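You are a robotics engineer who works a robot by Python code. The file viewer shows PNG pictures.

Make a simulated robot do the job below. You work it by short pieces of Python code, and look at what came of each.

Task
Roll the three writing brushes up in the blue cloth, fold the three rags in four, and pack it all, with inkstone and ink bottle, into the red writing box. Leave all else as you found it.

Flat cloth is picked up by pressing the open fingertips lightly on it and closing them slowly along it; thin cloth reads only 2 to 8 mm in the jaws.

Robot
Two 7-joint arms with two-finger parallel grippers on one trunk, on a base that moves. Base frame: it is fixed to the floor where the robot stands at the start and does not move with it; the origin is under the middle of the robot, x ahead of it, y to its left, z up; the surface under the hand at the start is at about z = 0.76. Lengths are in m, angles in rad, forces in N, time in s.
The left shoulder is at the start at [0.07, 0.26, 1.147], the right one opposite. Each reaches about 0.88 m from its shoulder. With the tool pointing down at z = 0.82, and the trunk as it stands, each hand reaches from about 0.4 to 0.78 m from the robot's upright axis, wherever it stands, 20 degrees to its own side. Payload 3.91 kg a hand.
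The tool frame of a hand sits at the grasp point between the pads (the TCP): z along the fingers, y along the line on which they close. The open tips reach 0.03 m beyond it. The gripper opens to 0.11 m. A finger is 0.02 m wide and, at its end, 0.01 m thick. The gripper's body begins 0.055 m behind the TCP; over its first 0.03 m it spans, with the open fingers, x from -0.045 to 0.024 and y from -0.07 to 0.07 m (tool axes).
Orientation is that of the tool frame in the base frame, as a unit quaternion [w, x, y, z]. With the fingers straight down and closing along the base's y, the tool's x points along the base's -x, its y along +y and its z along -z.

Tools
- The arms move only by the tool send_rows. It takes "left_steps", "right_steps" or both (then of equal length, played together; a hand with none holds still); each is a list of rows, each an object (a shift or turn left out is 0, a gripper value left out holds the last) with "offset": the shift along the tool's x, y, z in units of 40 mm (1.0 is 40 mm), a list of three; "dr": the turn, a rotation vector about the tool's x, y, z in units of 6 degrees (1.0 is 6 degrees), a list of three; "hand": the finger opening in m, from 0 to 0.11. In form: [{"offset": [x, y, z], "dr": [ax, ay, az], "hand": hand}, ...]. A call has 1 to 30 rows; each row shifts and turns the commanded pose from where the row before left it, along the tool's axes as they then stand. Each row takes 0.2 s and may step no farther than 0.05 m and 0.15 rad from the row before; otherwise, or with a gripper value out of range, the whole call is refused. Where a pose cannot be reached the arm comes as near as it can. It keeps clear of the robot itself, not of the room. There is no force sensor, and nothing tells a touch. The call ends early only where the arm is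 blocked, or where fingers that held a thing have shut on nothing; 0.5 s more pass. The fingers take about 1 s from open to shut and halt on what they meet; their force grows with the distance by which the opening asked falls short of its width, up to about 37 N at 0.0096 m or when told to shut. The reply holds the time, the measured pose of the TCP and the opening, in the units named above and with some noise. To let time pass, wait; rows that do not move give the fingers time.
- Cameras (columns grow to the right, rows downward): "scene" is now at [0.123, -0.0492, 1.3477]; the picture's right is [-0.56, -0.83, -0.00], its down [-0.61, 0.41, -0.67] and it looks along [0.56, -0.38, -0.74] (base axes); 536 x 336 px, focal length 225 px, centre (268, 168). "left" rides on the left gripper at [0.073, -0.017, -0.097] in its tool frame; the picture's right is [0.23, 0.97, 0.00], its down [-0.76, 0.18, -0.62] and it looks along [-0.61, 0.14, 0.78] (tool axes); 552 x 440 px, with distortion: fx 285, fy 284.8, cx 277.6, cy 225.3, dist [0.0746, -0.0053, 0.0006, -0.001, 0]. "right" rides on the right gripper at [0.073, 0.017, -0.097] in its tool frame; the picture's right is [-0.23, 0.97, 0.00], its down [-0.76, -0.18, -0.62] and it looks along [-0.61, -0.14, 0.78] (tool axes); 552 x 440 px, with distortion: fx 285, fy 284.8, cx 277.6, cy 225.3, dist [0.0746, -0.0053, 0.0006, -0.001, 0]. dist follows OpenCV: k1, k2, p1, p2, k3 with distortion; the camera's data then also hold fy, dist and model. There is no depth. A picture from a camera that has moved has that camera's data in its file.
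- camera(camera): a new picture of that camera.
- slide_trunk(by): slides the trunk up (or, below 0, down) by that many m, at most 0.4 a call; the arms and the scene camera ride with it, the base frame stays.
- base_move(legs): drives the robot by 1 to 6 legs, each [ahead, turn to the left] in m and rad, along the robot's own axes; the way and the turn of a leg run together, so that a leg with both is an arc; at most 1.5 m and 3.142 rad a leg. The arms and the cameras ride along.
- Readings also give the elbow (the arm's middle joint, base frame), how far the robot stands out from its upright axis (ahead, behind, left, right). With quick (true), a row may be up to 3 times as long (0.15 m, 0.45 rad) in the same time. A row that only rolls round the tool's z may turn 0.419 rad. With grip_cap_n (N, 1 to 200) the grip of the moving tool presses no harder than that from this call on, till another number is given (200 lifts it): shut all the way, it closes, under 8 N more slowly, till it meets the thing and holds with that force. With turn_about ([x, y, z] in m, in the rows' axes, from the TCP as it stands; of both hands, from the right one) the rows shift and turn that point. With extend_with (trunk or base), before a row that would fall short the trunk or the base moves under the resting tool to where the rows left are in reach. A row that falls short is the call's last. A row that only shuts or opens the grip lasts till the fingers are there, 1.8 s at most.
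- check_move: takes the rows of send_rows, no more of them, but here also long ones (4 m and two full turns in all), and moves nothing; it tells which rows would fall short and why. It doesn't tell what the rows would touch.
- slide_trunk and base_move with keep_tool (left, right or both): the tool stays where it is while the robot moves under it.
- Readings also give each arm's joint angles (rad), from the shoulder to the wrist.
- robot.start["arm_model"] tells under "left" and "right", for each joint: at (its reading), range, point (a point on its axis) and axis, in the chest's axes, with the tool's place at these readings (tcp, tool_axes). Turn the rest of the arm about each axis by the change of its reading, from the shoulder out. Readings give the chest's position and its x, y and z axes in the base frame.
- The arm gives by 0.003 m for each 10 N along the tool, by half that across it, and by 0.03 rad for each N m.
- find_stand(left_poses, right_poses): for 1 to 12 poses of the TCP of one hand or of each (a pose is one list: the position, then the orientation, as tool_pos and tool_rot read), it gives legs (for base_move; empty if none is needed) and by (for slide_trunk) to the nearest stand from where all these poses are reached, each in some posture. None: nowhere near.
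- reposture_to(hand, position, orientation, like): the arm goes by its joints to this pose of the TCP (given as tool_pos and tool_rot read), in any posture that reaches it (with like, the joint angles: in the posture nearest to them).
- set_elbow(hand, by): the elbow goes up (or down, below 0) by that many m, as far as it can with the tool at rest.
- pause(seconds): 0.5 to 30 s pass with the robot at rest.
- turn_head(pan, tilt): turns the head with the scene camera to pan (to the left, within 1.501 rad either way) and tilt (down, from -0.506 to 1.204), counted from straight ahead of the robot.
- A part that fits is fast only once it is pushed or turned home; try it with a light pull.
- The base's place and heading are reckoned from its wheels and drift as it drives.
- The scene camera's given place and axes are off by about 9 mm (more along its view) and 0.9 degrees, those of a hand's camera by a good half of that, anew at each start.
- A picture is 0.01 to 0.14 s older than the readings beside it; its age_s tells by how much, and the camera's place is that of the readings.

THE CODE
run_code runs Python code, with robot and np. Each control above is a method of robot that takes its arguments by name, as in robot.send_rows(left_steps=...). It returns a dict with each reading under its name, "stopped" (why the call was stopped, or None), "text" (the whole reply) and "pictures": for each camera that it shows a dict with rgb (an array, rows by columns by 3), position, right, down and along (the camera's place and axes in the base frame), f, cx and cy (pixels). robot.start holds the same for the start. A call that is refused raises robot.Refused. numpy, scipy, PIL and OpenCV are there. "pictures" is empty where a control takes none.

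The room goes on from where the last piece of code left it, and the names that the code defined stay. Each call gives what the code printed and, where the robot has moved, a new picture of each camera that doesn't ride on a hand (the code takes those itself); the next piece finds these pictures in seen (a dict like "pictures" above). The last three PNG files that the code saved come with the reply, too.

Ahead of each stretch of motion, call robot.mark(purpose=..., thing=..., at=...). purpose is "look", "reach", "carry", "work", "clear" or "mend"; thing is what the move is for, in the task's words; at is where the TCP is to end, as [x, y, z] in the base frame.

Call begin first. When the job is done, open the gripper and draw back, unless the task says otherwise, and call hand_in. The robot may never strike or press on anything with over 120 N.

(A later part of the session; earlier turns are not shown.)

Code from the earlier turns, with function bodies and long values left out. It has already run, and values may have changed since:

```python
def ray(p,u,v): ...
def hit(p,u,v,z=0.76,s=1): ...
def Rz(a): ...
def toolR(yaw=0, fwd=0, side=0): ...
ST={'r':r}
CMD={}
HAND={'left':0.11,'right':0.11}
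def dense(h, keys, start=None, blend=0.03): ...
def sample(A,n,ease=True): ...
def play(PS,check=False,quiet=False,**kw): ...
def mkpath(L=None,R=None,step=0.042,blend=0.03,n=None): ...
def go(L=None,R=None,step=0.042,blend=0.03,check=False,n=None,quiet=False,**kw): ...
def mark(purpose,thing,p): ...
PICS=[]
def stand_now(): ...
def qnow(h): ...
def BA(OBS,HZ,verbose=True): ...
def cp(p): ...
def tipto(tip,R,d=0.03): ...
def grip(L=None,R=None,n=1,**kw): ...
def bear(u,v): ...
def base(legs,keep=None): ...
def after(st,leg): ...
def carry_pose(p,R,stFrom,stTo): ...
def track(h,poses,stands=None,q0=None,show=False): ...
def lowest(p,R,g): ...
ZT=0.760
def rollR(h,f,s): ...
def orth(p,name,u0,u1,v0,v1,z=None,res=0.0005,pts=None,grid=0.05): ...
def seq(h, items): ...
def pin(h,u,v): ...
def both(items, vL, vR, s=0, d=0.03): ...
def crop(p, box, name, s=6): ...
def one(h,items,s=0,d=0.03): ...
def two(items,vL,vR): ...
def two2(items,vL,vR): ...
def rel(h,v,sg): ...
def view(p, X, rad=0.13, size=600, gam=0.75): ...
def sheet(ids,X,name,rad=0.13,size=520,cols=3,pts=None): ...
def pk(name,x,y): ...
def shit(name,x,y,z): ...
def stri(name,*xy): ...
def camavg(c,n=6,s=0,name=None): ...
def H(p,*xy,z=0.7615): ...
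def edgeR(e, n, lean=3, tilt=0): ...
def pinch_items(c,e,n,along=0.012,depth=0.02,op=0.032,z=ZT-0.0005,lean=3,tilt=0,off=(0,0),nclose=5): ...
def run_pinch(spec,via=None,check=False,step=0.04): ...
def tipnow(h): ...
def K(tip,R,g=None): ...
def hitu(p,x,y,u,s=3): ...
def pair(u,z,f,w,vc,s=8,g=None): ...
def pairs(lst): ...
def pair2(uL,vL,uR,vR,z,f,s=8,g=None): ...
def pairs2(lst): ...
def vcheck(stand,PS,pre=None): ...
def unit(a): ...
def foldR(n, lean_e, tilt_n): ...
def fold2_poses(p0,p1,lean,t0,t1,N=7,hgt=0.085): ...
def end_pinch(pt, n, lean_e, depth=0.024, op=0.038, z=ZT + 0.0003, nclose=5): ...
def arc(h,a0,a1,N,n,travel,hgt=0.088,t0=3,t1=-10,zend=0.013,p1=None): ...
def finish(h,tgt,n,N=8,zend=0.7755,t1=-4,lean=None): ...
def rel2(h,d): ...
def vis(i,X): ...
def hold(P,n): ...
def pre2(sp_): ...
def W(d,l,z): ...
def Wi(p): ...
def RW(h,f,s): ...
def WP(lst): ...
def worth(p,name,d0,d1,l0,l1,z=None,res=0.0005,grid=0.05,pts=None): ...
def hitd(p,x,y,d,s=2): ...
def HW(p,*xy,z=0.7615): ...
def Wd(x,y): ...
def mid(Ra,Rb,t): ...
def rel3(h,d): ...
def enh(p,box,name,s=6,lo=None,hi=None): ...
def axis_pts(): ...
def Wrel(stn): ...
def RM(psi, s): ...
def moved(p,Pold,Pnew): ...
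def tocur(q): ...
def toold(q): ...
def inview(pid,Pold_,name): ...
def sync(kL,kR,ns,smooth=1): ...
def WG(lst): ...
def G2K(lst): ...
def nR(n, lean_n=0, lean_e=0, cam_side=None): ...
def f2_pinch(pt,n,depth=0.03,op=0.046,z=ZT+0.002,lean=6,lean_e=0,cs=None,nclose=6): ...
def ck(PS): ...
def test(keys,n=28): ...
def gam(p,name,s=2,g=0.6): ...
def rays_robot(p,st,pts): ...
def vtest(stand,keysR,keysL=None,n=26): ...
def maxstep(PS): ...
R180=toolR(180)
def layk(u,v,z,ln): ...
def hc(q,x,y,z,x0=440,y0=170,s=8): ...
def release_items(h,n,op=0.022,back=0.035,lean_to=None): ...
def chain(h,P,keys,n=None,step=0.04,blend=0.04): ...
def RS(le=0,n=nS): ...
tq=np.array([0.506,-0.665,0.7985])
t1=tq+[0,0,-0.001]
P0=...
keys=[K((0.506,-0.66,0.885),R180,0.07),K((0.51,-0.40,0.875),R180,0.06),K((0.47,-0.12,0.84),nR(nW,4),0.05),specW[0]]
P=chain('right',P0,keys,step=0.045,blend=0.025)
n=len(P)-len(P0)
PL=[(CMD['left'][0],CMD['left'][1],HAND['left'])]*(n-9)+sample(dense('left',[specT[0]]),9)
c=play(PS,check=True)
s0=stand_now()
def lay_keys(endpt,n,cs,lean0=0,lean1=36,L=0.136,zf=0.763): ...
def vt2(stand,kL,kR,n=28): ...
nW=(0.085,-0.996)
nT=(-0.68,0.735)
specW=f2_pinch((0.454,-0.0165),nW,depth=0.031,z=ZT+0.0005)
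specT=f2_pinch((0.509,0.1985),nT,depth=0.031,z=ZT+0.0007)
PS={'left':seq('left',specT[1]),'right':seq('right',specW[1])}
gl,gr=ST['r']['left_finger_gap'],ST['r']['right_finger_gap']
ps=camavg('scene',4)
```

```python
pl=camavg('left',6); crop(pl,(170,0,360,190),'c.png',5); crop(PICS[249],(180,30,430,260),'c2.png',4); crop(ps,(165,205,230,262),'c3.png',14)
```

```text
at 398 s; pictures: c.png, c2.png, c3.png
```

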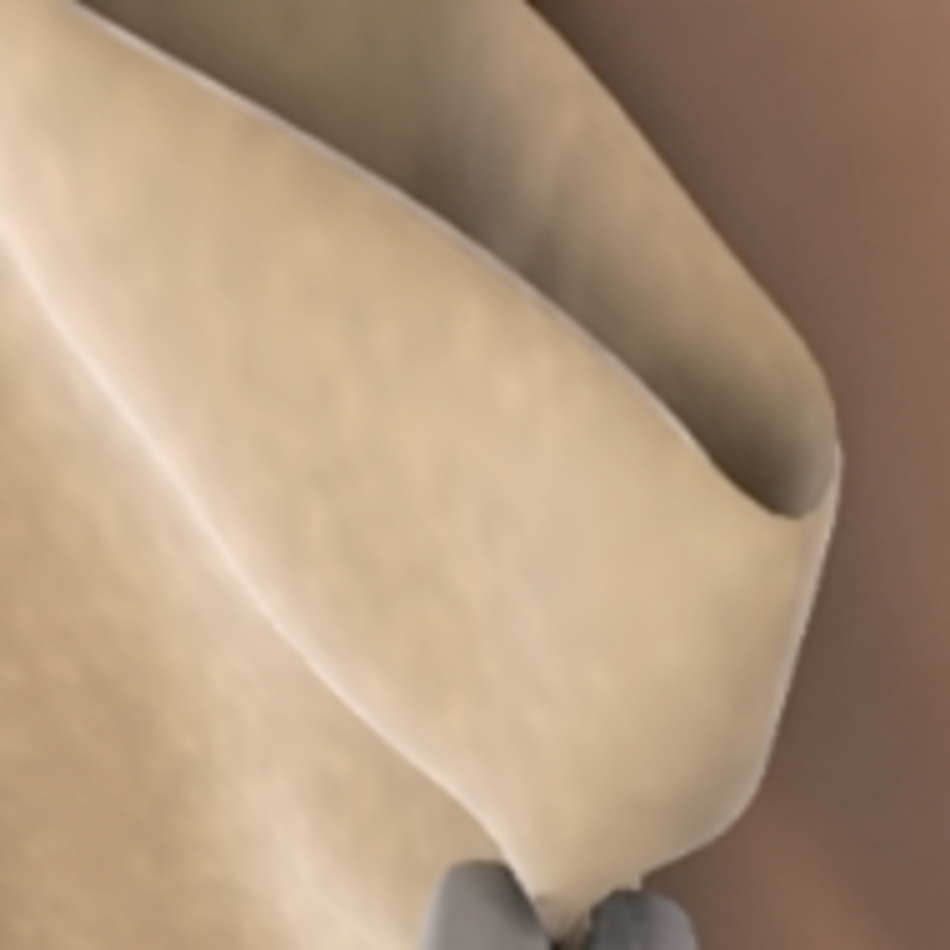

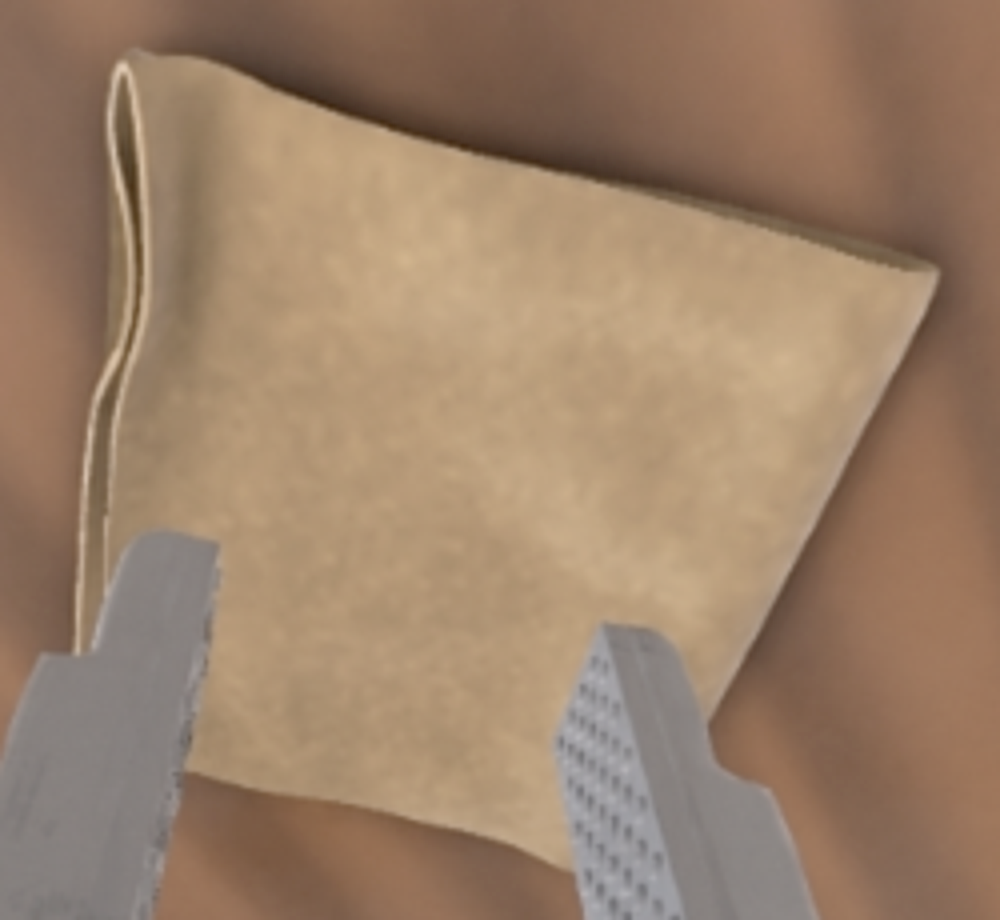

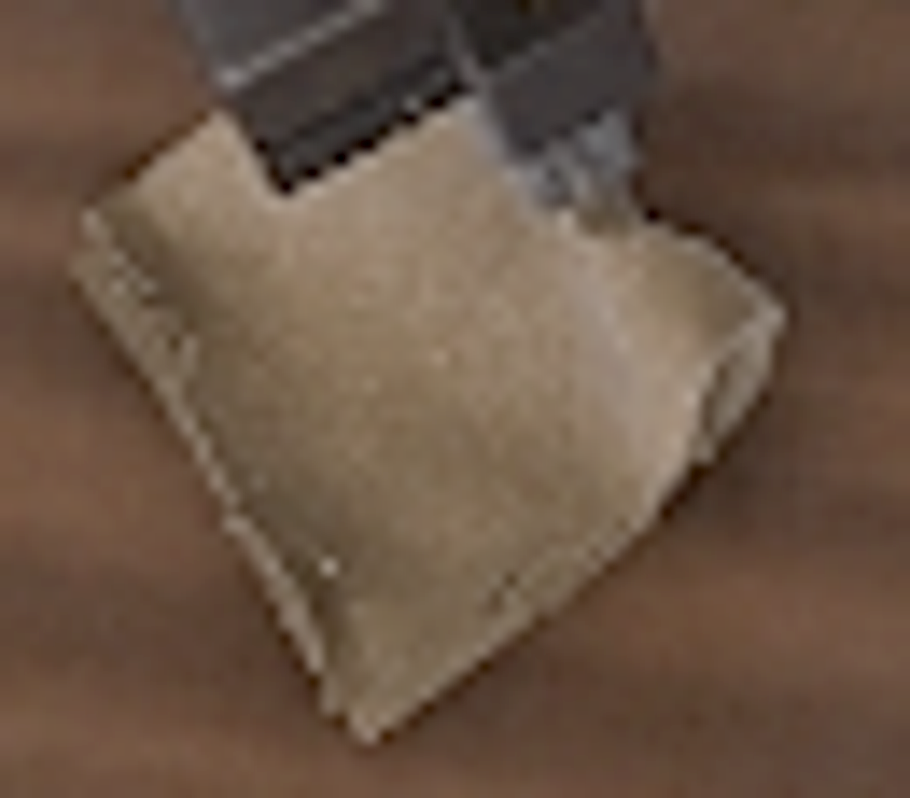

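```python
tL=tipnow('left'); tR=tipnow('right'); n3=unit([*nT,0])
def azn(a): return (np.cos(np.radians(a)),np.sin(np.radians(a)))
def nRa(a,l=0): return nR(azn(a),l,0,azn(a-90))   # left-hand hold on the tan rag: n at azimuth a
kL=[K(tL+n3*0.02+[0,0,0.085],nRa(133,2)),K((0.475,0.245,0.98),nRa(170,0))]
kR=[K(tR+[0.004,-0.025,0.085],nR(nW,2)),K((0.52,-0.10,0.98),nR((0.3,-1),4))]
PS=mkpath(L=kL,R=kR,n=10); c=play(PS,check=True); maxstep(PS)
if 'every row' in c['text']:
    play(PS)
    pr=camavg('right',3,2,'right.png'); pl=camavg('left',3,2,'left.png'); ps=camavg('scene',4); crop(ps,(130,150,400,320),'c.png',4)
```

```text
10 rows: every row is in reach
left 0.0317 0.102
right 0.0215 0.042
left [0.4747 0.2443 1.0113] err [-0.3 -0.7  1.3] ang 0.005 gap 0.003 q [1.927, 0.572, -2.007, 2.25, -1.201, 0.089, 1.335] elb [0.42 0.46 1.36]
right [ 0.5202 -0.0997  1.0122] err [ 0.8 -1.7  2.3] ang 0.008 gap 0.0033 q [1.913, 0.25, -1.955, 2.131, -1.211, 0.138, 0.098] elb [ 0.55 -0.3   1.37]
t 403.2 stopped None
at 404 s; pictures: scene, right.png, left.png, c.png
```

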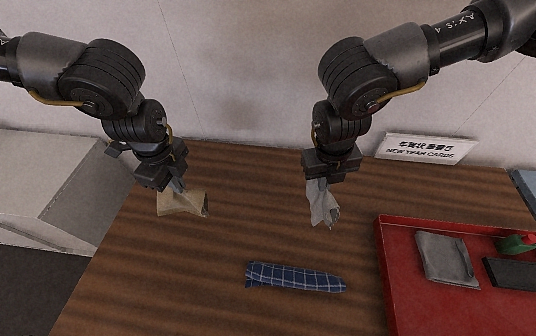

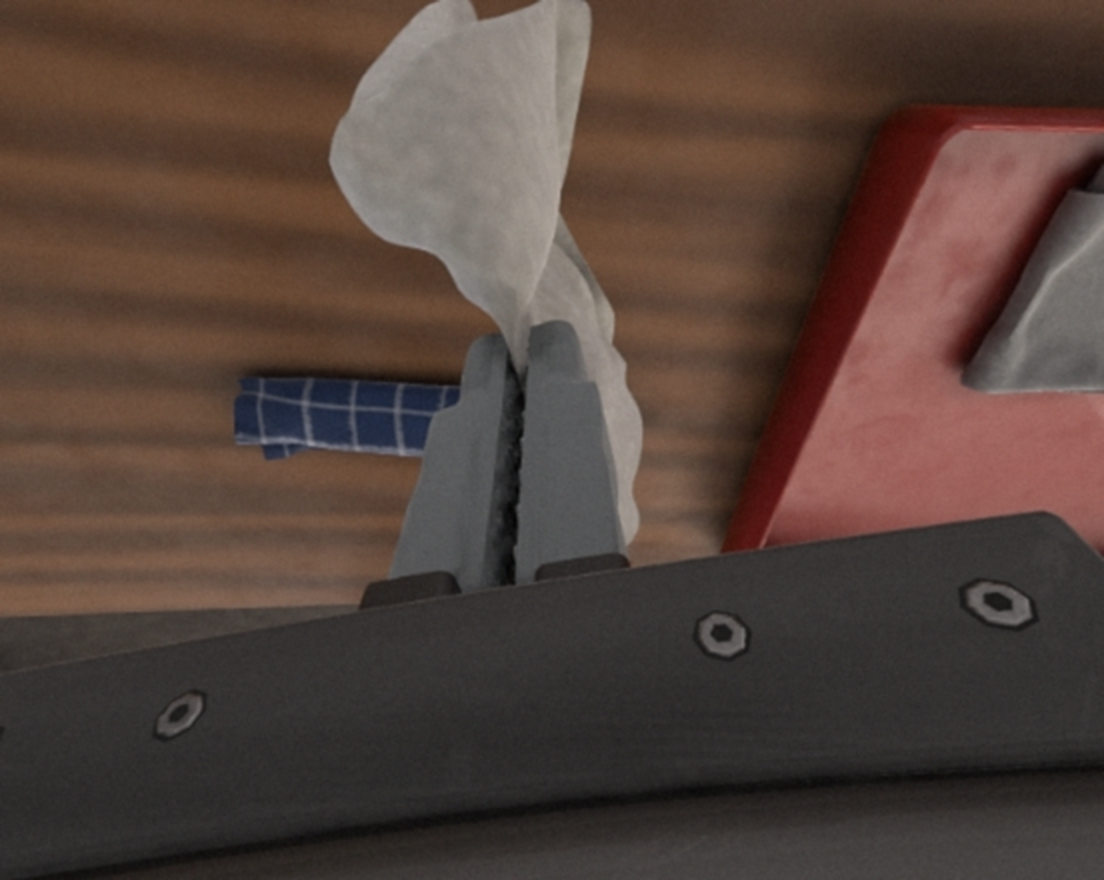

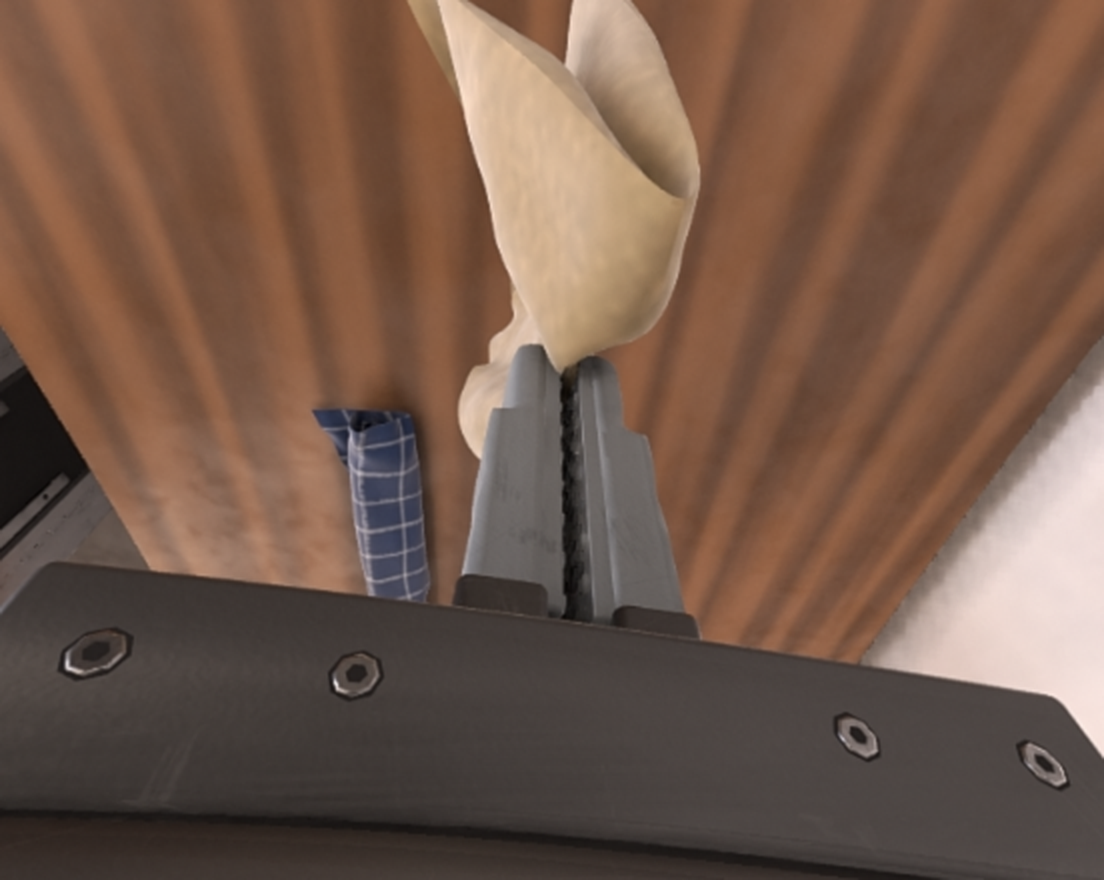

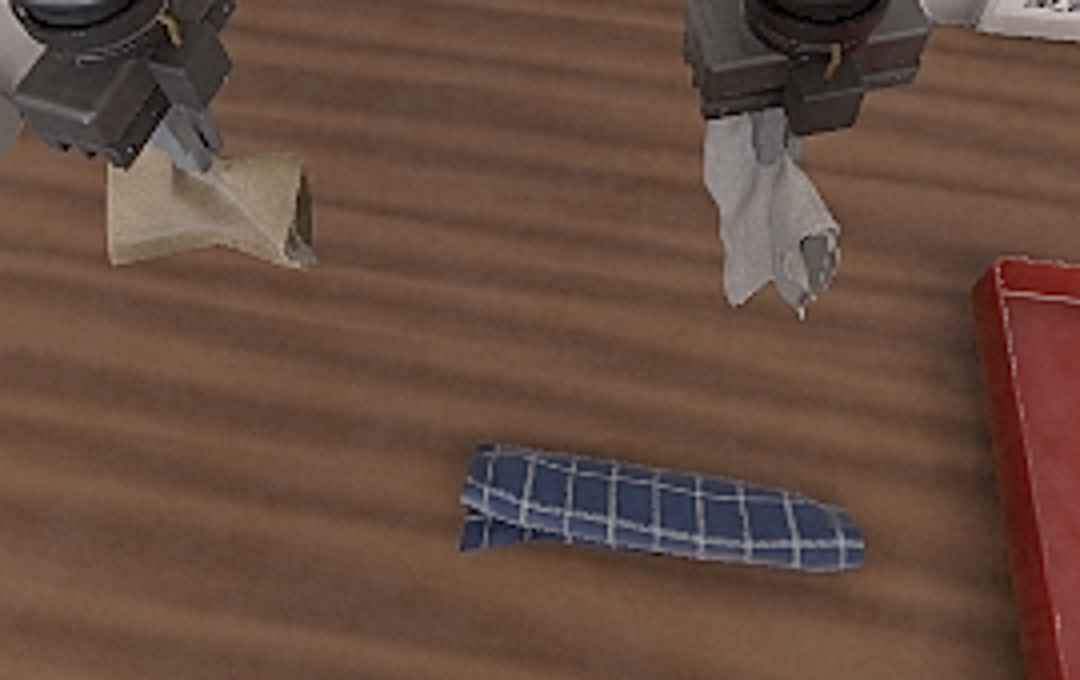

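```python
mark('carry','white rag and tan rag',(0.293,-0.582,0.80))
hh=dict(HAND); base([[-0.045,-1.15]]); HAND.update(hh)
ps=camavg('scene',4,2,'scene.png'); pr=camavg('right',3,2,'right.png'); pl=camavg('left',3,2,'left.png')
```

```text
left [ 0.4526 -0.2585  1.0112] err [0. 0. 0.] ang 0.0 gap 0.003 q [1.927, 0.574, -2.005, 2.255, -1.203, 0.08, 1.333] elb [ 0.62 -0.12  1.36]
right [ 0.1539 -0.436   1.0121] err [0. 0. 0.] ang 0.0 gap 0.0033 q [1.911, 0.25, -1.955, 2.133, -1.213, 0.138, 0.096] elb [-0.02 -0.54  1.37]
t 407.7 stopped None
stand [ 4.9000e-02 -9.0000e-03 -5.9691e+01  1.2550e+00] [0.0454, -0.0176, -1.221] [0.52, 0.28, 0.52, 0.4]
at 409 s; pictures: scene, scene.png, right.png, left.png
```

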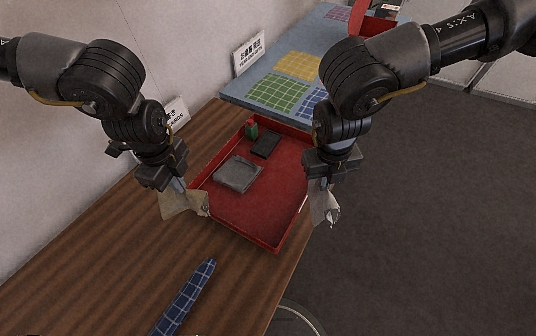

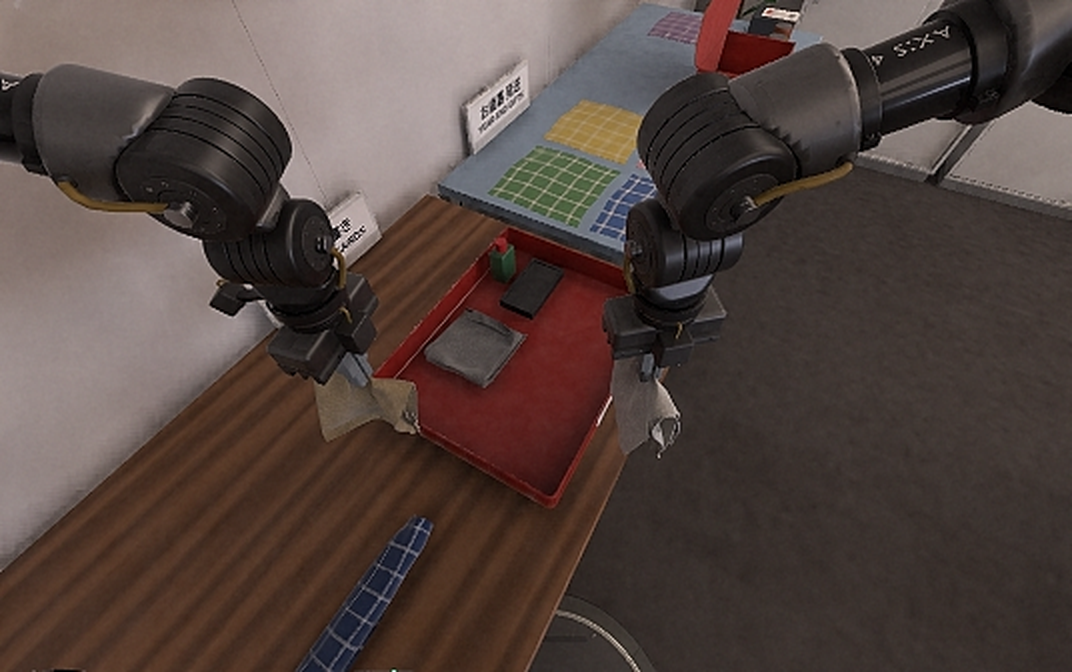

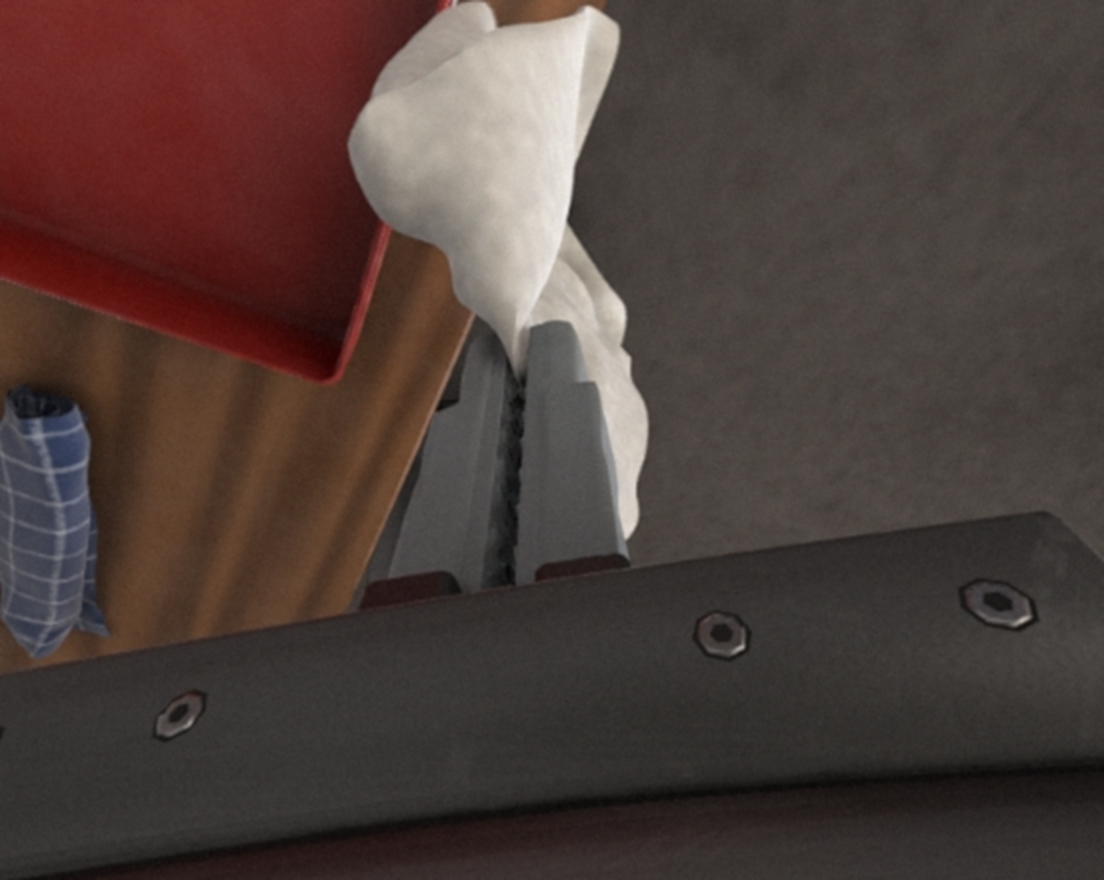

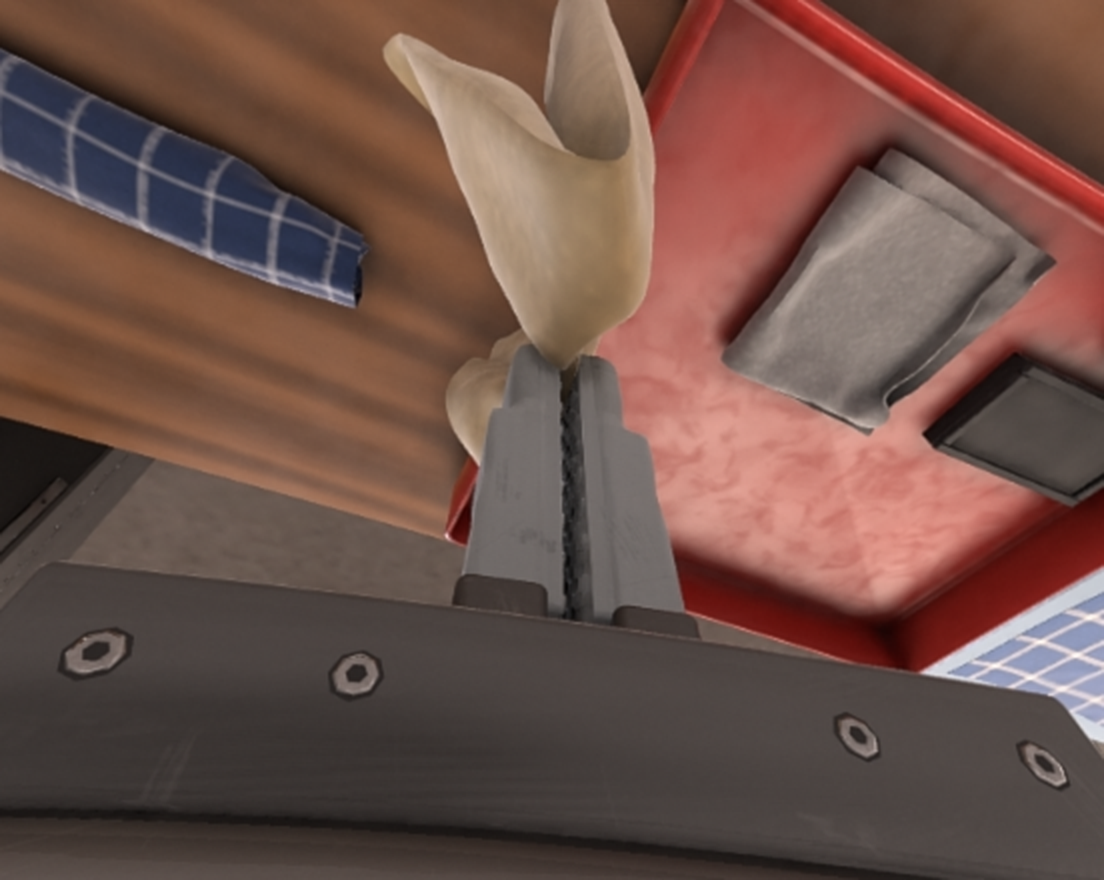

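```python
ps=camavg('scene',10); crop(ps,(290,0,440,75),'c.png',7)
orth(ps,'o1.png',0.1,0.65,-0.85,-0.15,z=0.814,res=0.0007,grid=0.05)
orth(ps,'o2.png',0.1,0.65,-0.85,-0.15,z=0.765,res=0.0007,grid=0.05)
print('rim right cam',H(pr,(2,277),(320,380),(345,368),(388,228),(450,3),z=0.814))
print('left cam floor corner',H(pl,(888,625),(680,555),z=0.764),'grey',H(pl,(724,357),(868,432),(1054,262),(890,150),z=0.766),'stone',H(pl,(1022,362),(942,448),(1072,500),z=0.78))
```

```text
rim right cam [[0.3471, -0.2915], [0.2093, -0.2963], [0.1991, -0.3096], [0.2001, -0.3933], [0.2023, -0.4842]]
left cam floor corner [[0.2253, -0.7366], [0.2207, -0.4984]] grey [[0.4018, -0.4103], [0.3961, -0.5416], [0.5325, -0.5415], [0.5367, -0.4121]] stone [[0.4826, -0.5703], [0.4128, -0.5843], [0.4176, -0.7072]]
at 409 s; pictures: c.png, o1.png, o2.png
```

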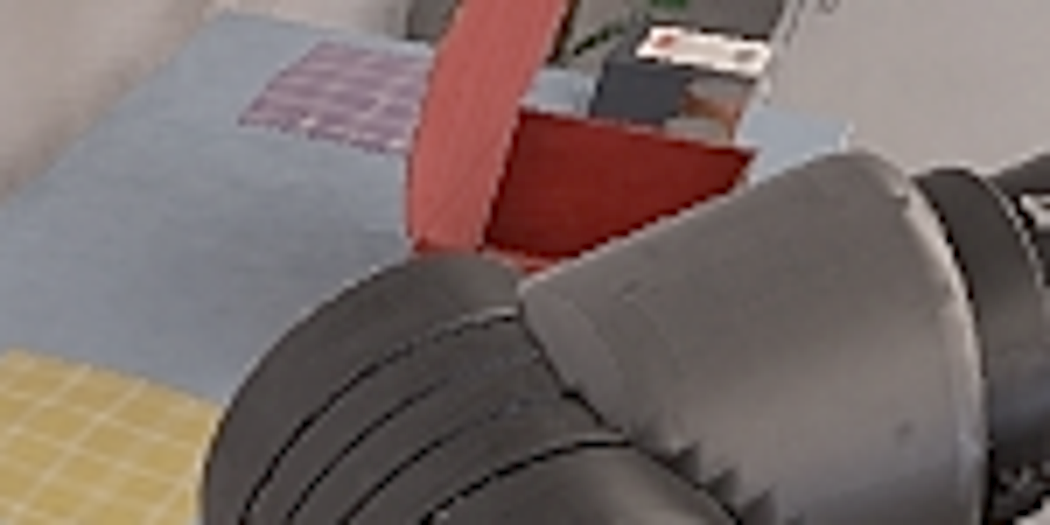

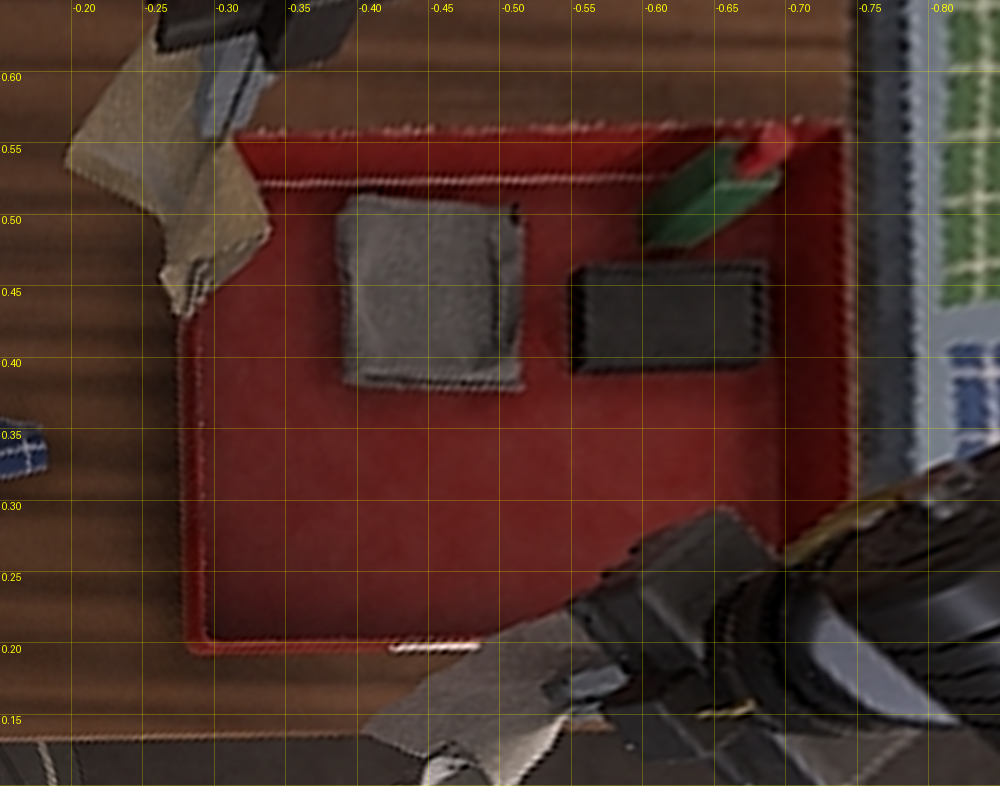

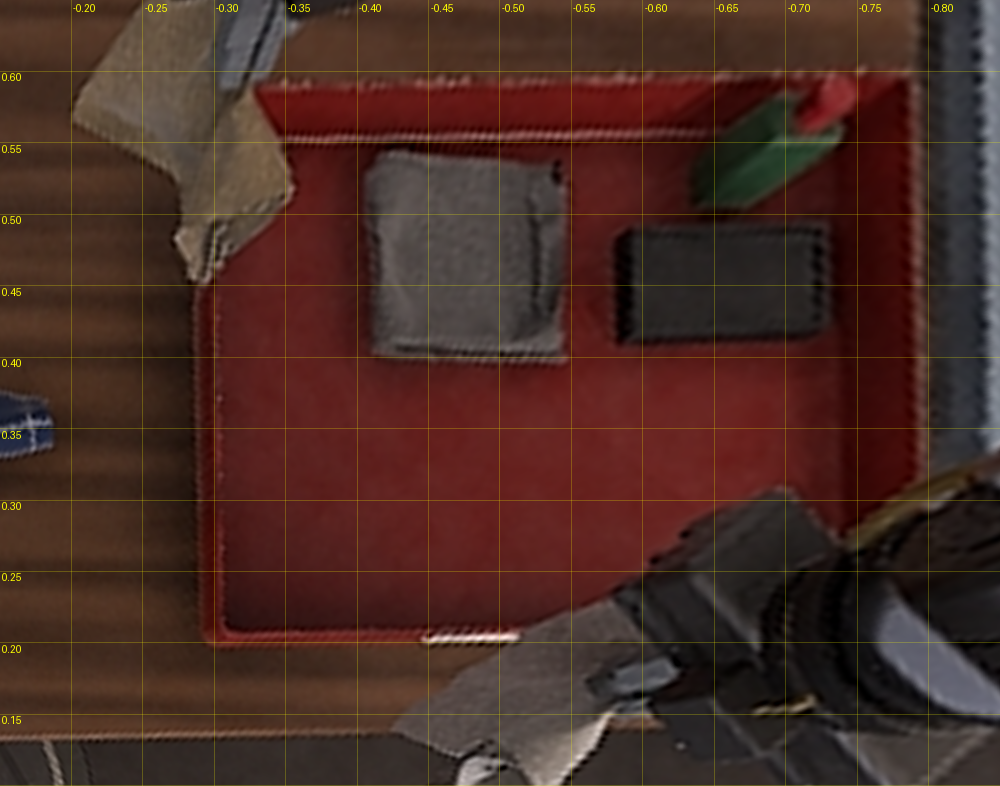

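```python
kw=lay_keys((0.305,-0.573),(0,-1),(1,0),14,L=0.125)
keys=[K((0.27,-0.54,0.975),nR((-0.35,-1),10)),K((0.305,-0.63,0.955),nR((0,-1),14)),kw[0]]
PS=mkpath(R=keys,step=0.034,blend=0.03); c=play(PS,check=True); maxstep(PS)
t2=ck({'right':PS['right'][1:-1:2]+chain('right',PS['right'][-1:],kw[1:],n=14)}); print(t2)
if 'every row' in c['text'] and 'every row' in t2:
    mark('carry','white rag',kw[-1][0]); play(PS)
    pr=camavg('right',3,2,'right.png'); ps=camavg('scene',5,2,'scene.png'); pl=camavg('left',3,2,'left.png')
```

```text
12 rows: every row is in reach
right 0.0323 0.104
every row is in reach
left [ 0.4524 -0.2583  1.0114] err [-0.2  0.3  0.2] ang 0.0 gap 0.003 q [1.932, 0.574, -2.004, 2.257, -1.204, 0.086, 1.333] elb [ 0.62 -0.12  1.36]
right [ 0.3045 -0.691   0.939 ] err [-0.5 -0.3 -0.1] ang 0.004 gap 0.0033 q [1.607, -0.161, -2.321, 0.565, -1.089, 0.401, -1.731] elb [ 0.12 -0.48  1.25]
t 412.2 stopped None
at 413 s; pictures: scene, right.png, scene.png, left.png
```

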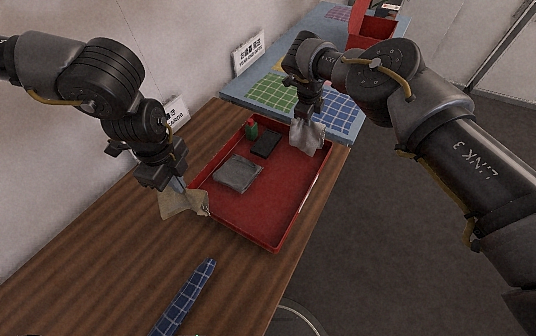

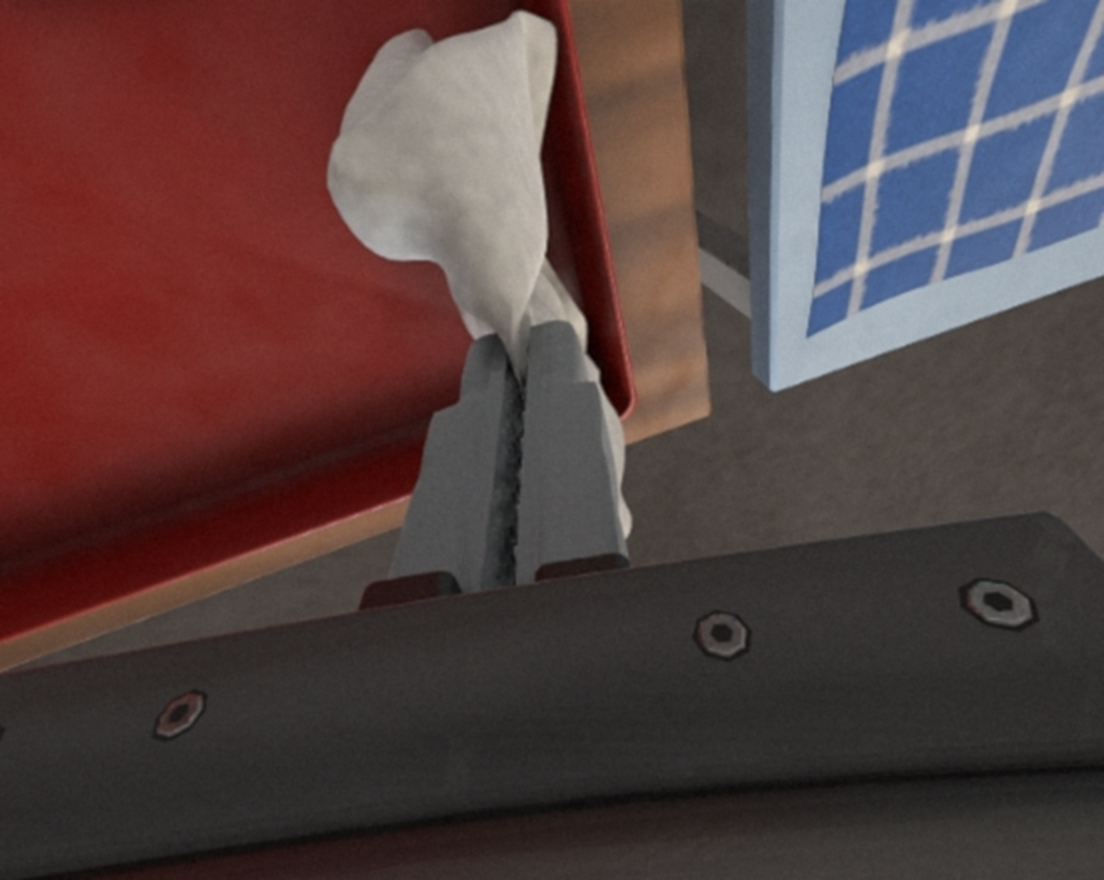

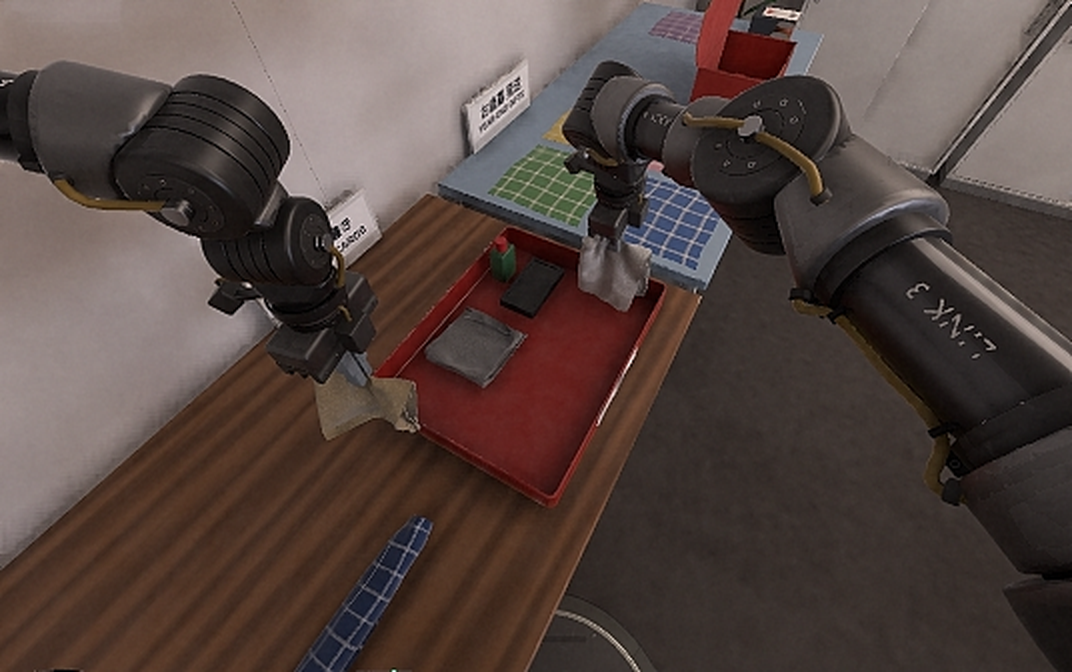

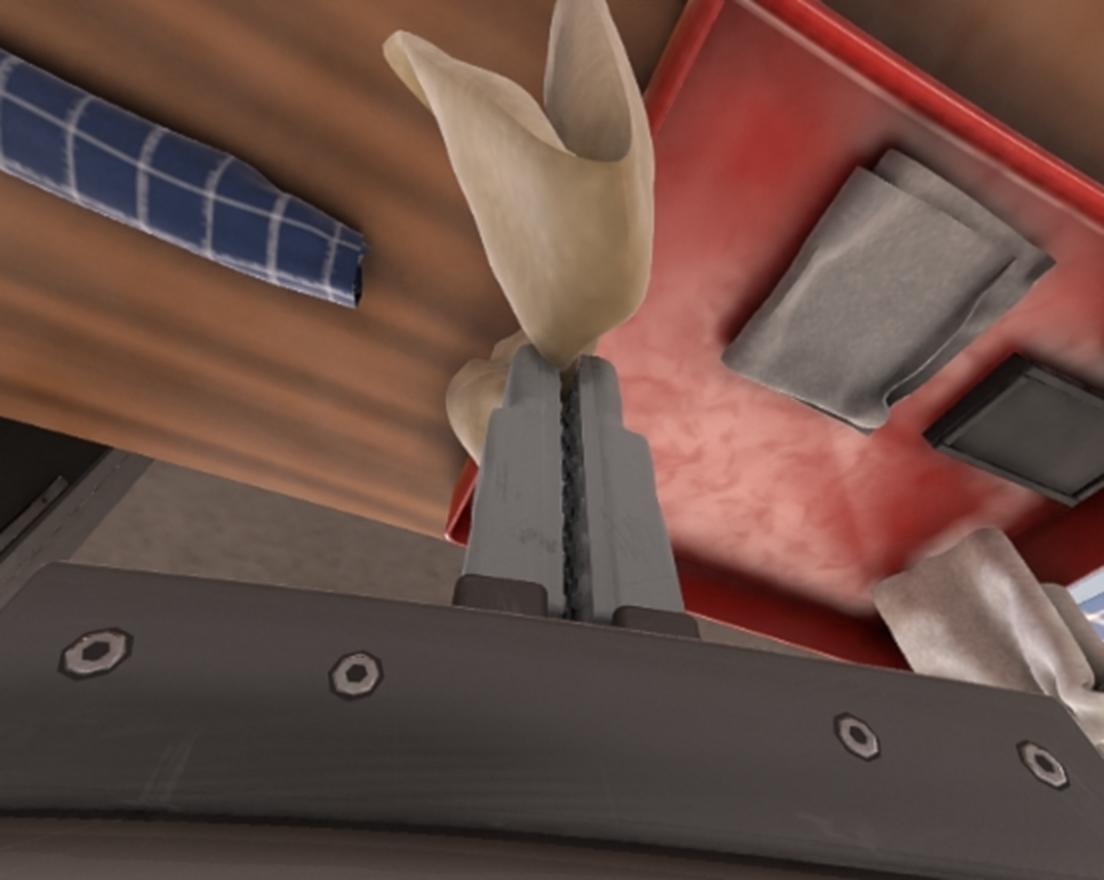

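```python
q=cp(ps); o=q['position']
for x,y in((625,310),(582,288),(650,275)):
    d=ray(q,x/2,y/2); print((x,y),np.round(o+d*(-0.69-o[1])/d[1],3))
kw=lay_keys((0.305,-0.568),(0,-1),(1,0),14,L=0.13)
PS=mkpath(R=kw[1:],n=15,blend=0.015); c=play(PS,check=True); maxstep(PS)
if 'every row' in c['text']:
    play(PS)
    pr=camavg('right',3,2,'right.png'); ps=camavg('scene',5); crop(ps,(220,90,370,230),'c.png',6); pl=camavg('left',3); crop(pl,(330,150,552,370),'c2.png',4)
```

```text
(625, 310) [ 0.261 -0.69   0.767]
(582, 288) [ 0.356 -0.69   0.778]
(650, 275) [ 0.232 -0.69   0.88 ]
15 rows: every row is in reach
right 0.0143 0.037
left [ 0.4525 -0.2584  1.0114] err [-0.1  0.2  0.2] ang 0.0 gap 0.003 q [1.929, 0.574, -2.005, 2.255, -1.203, 0.08, 1.333] elb [ 0.62 -0.12  1.36]
right [ 0.3052 -0.5497  0.8022] err [ 0.2  0.6 -0.1] ang 0.003 gap 0.0033 q [1.344, -0.199, -2.152, 1.075, -1.211, -0.553, -1.201] elb [ 0.12 -0.45  1.16]
t 416.8 stopped None
at 417 s; pictures: scene, right.png, c.png, c2.png
```

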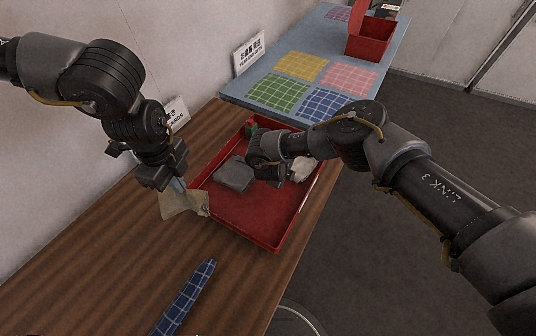

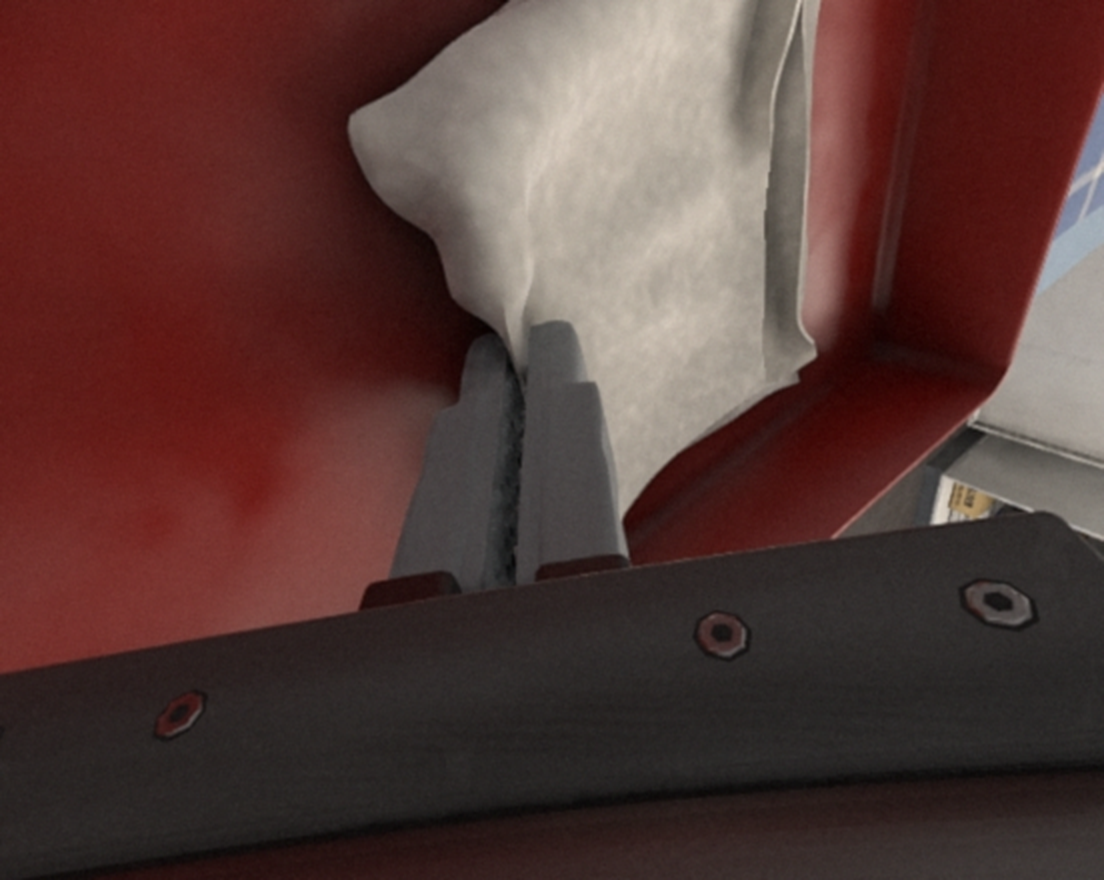

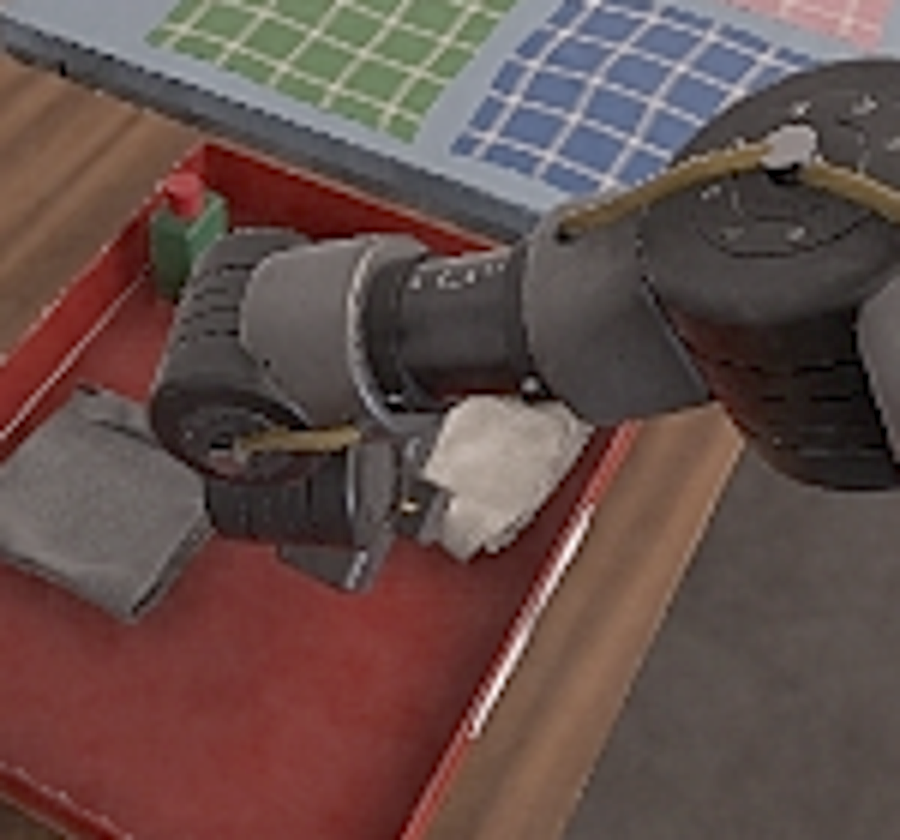

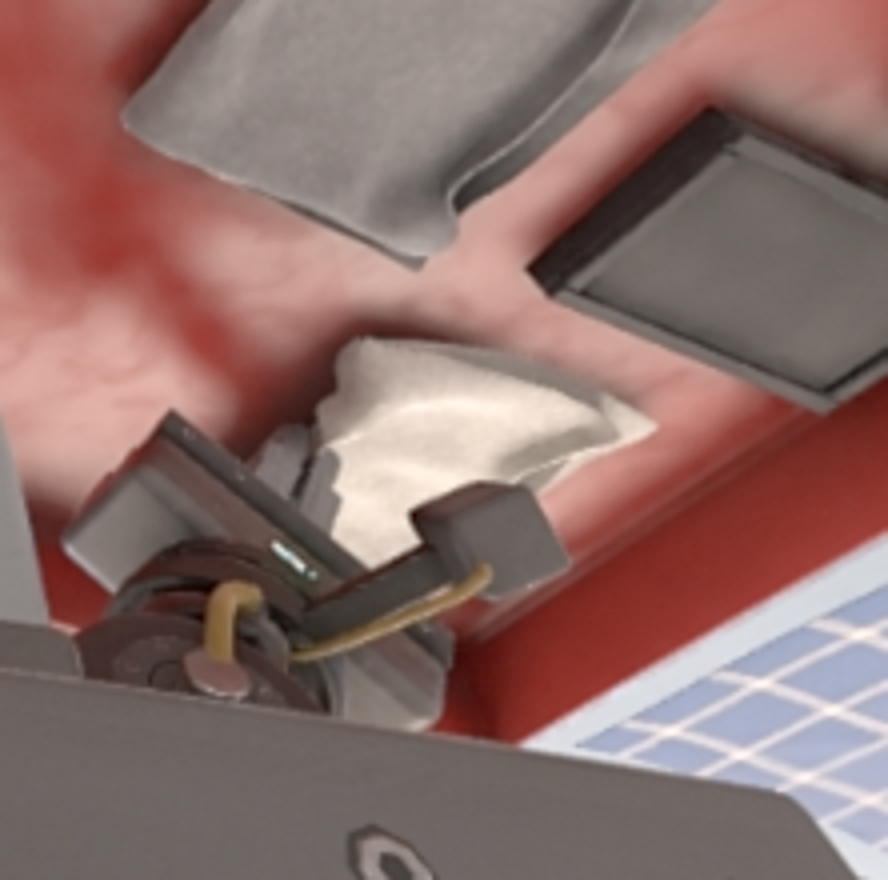

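```python
ps=camavg('scene',16); crop(ps,(300,0,430,90),'c.png',8)
q=cp(ps)
for z in(0.80,0.84): print(z,[np.round(hit(q,x,y,z)[:2],2).tolist() for x,y in((345,53),(378,62),(391,38),(356,152),(410,17),(322,2))])
```

```text
0.8 [[0.4, -1.44], [0.22, -1.43], [0.22, -1.75], [0.12, -0.76], [0.18, -2.12], [0.81, -2.08]]
0.84 [[0.38, -1.36], [0.21, -1.35], [0.21, -1.65], [0.12, -0.72], [0.18, -2.0], [0.77, -1.96]]
at 417 s; pictures: c.png
```

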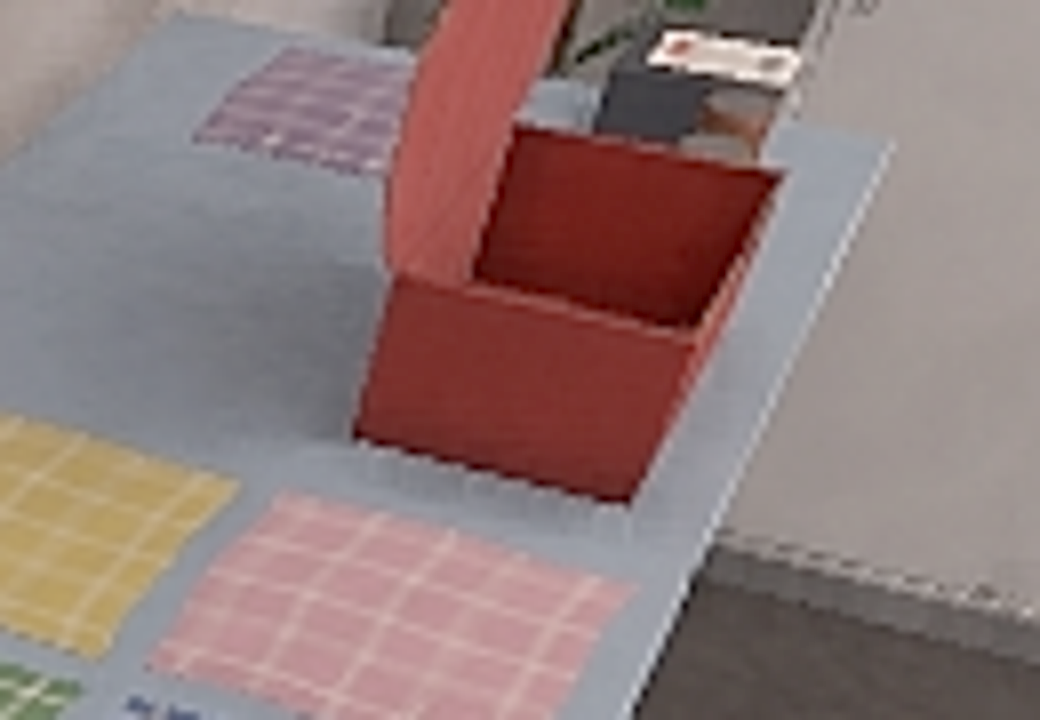

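```python
s0=stand_now()
def rob(x,y,z,st=None):
    st=st or stand_now(); return Rz(np.radians(st[2]))@np.array([x,y,0.])+[st[0],st[1],z]
def camaz(a,le=0): return nR(azn(a-90),0,le,azn(a))
P0=seq('right',release_items('right',(0,-1)))
kR=[K((0.27,-0.55,0.875),nR(azn(-110),18,0,azn(-20)),0.03),K((0.12,-0.52,0.90),camaz(-75),0.05),K(rob(0.38,-0.27,0.89),camaz(-120),0.06)]
PR=chain('right',P0,kR,n=18)[len(P0):]
kt=lay_keys((0.372,-0.475),(-1,0),(0,1),8,L=0.122)
kL=[K((0.36,-0.40,0.978),nRa(150,4)),K((0.275,-0.47,0.965),nRa(178,8)),K((0.252,-0.475,0.915),nRa(180,8))]
PL=[(CMD['left'][0],CMD['left'][1],0.0)]*5+sample(dense('left',kL),13)
PS={'left':[PL[0]]*len(P0)+PL,'right':P0+PR}; c=play(PS,check=True); maxstep(PS)
t2=ck({'left':PS['left'][1::2]+chain('left',PL[-1:],kt[1:],n=14),'right':hold(PS['right'][1::2],27)}); print(t2)
if 'every row' in c['text'] and 'every row' in t2:
    mark('clear','white rag',P0[-1][0]); play({'right':P0},quiet=True)
    mark('carry','tan rag',kt[-1][0]); play({'left':PL,'right':PR})
    pl=camavg('left',3,2,'left.png'); ps=camavg('scene',5); crop(ps,(190,90,370,270),'c.png',5)
```

```text
24 rows: every row is in reach
left 0.0328 0.123
right 0.0244 0.132
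every row is in reach
left [ 0.2564 -0.4751  0.9452] err [ 0.2 -0.1  0.5] ang 0.008 gap 0.0026 q [1.641, -0.101, -1.871, 1.344, -1.168, 0.213, 2.512] elb [ 0.44 -0.29  1.27]
right [ 0.0069 -0.4737  0.9201] err [-0.4 -0.1  0.1] ang 0.003 gap 0.0601 q [1.648, 0.728, -1.995, 2.306, -1.25, -0.204, 1.018] elb [-0.19 -0.58  1.26]
t 422.6 stopped None
at 423 s; pictures: scene, left.png, c.png
```

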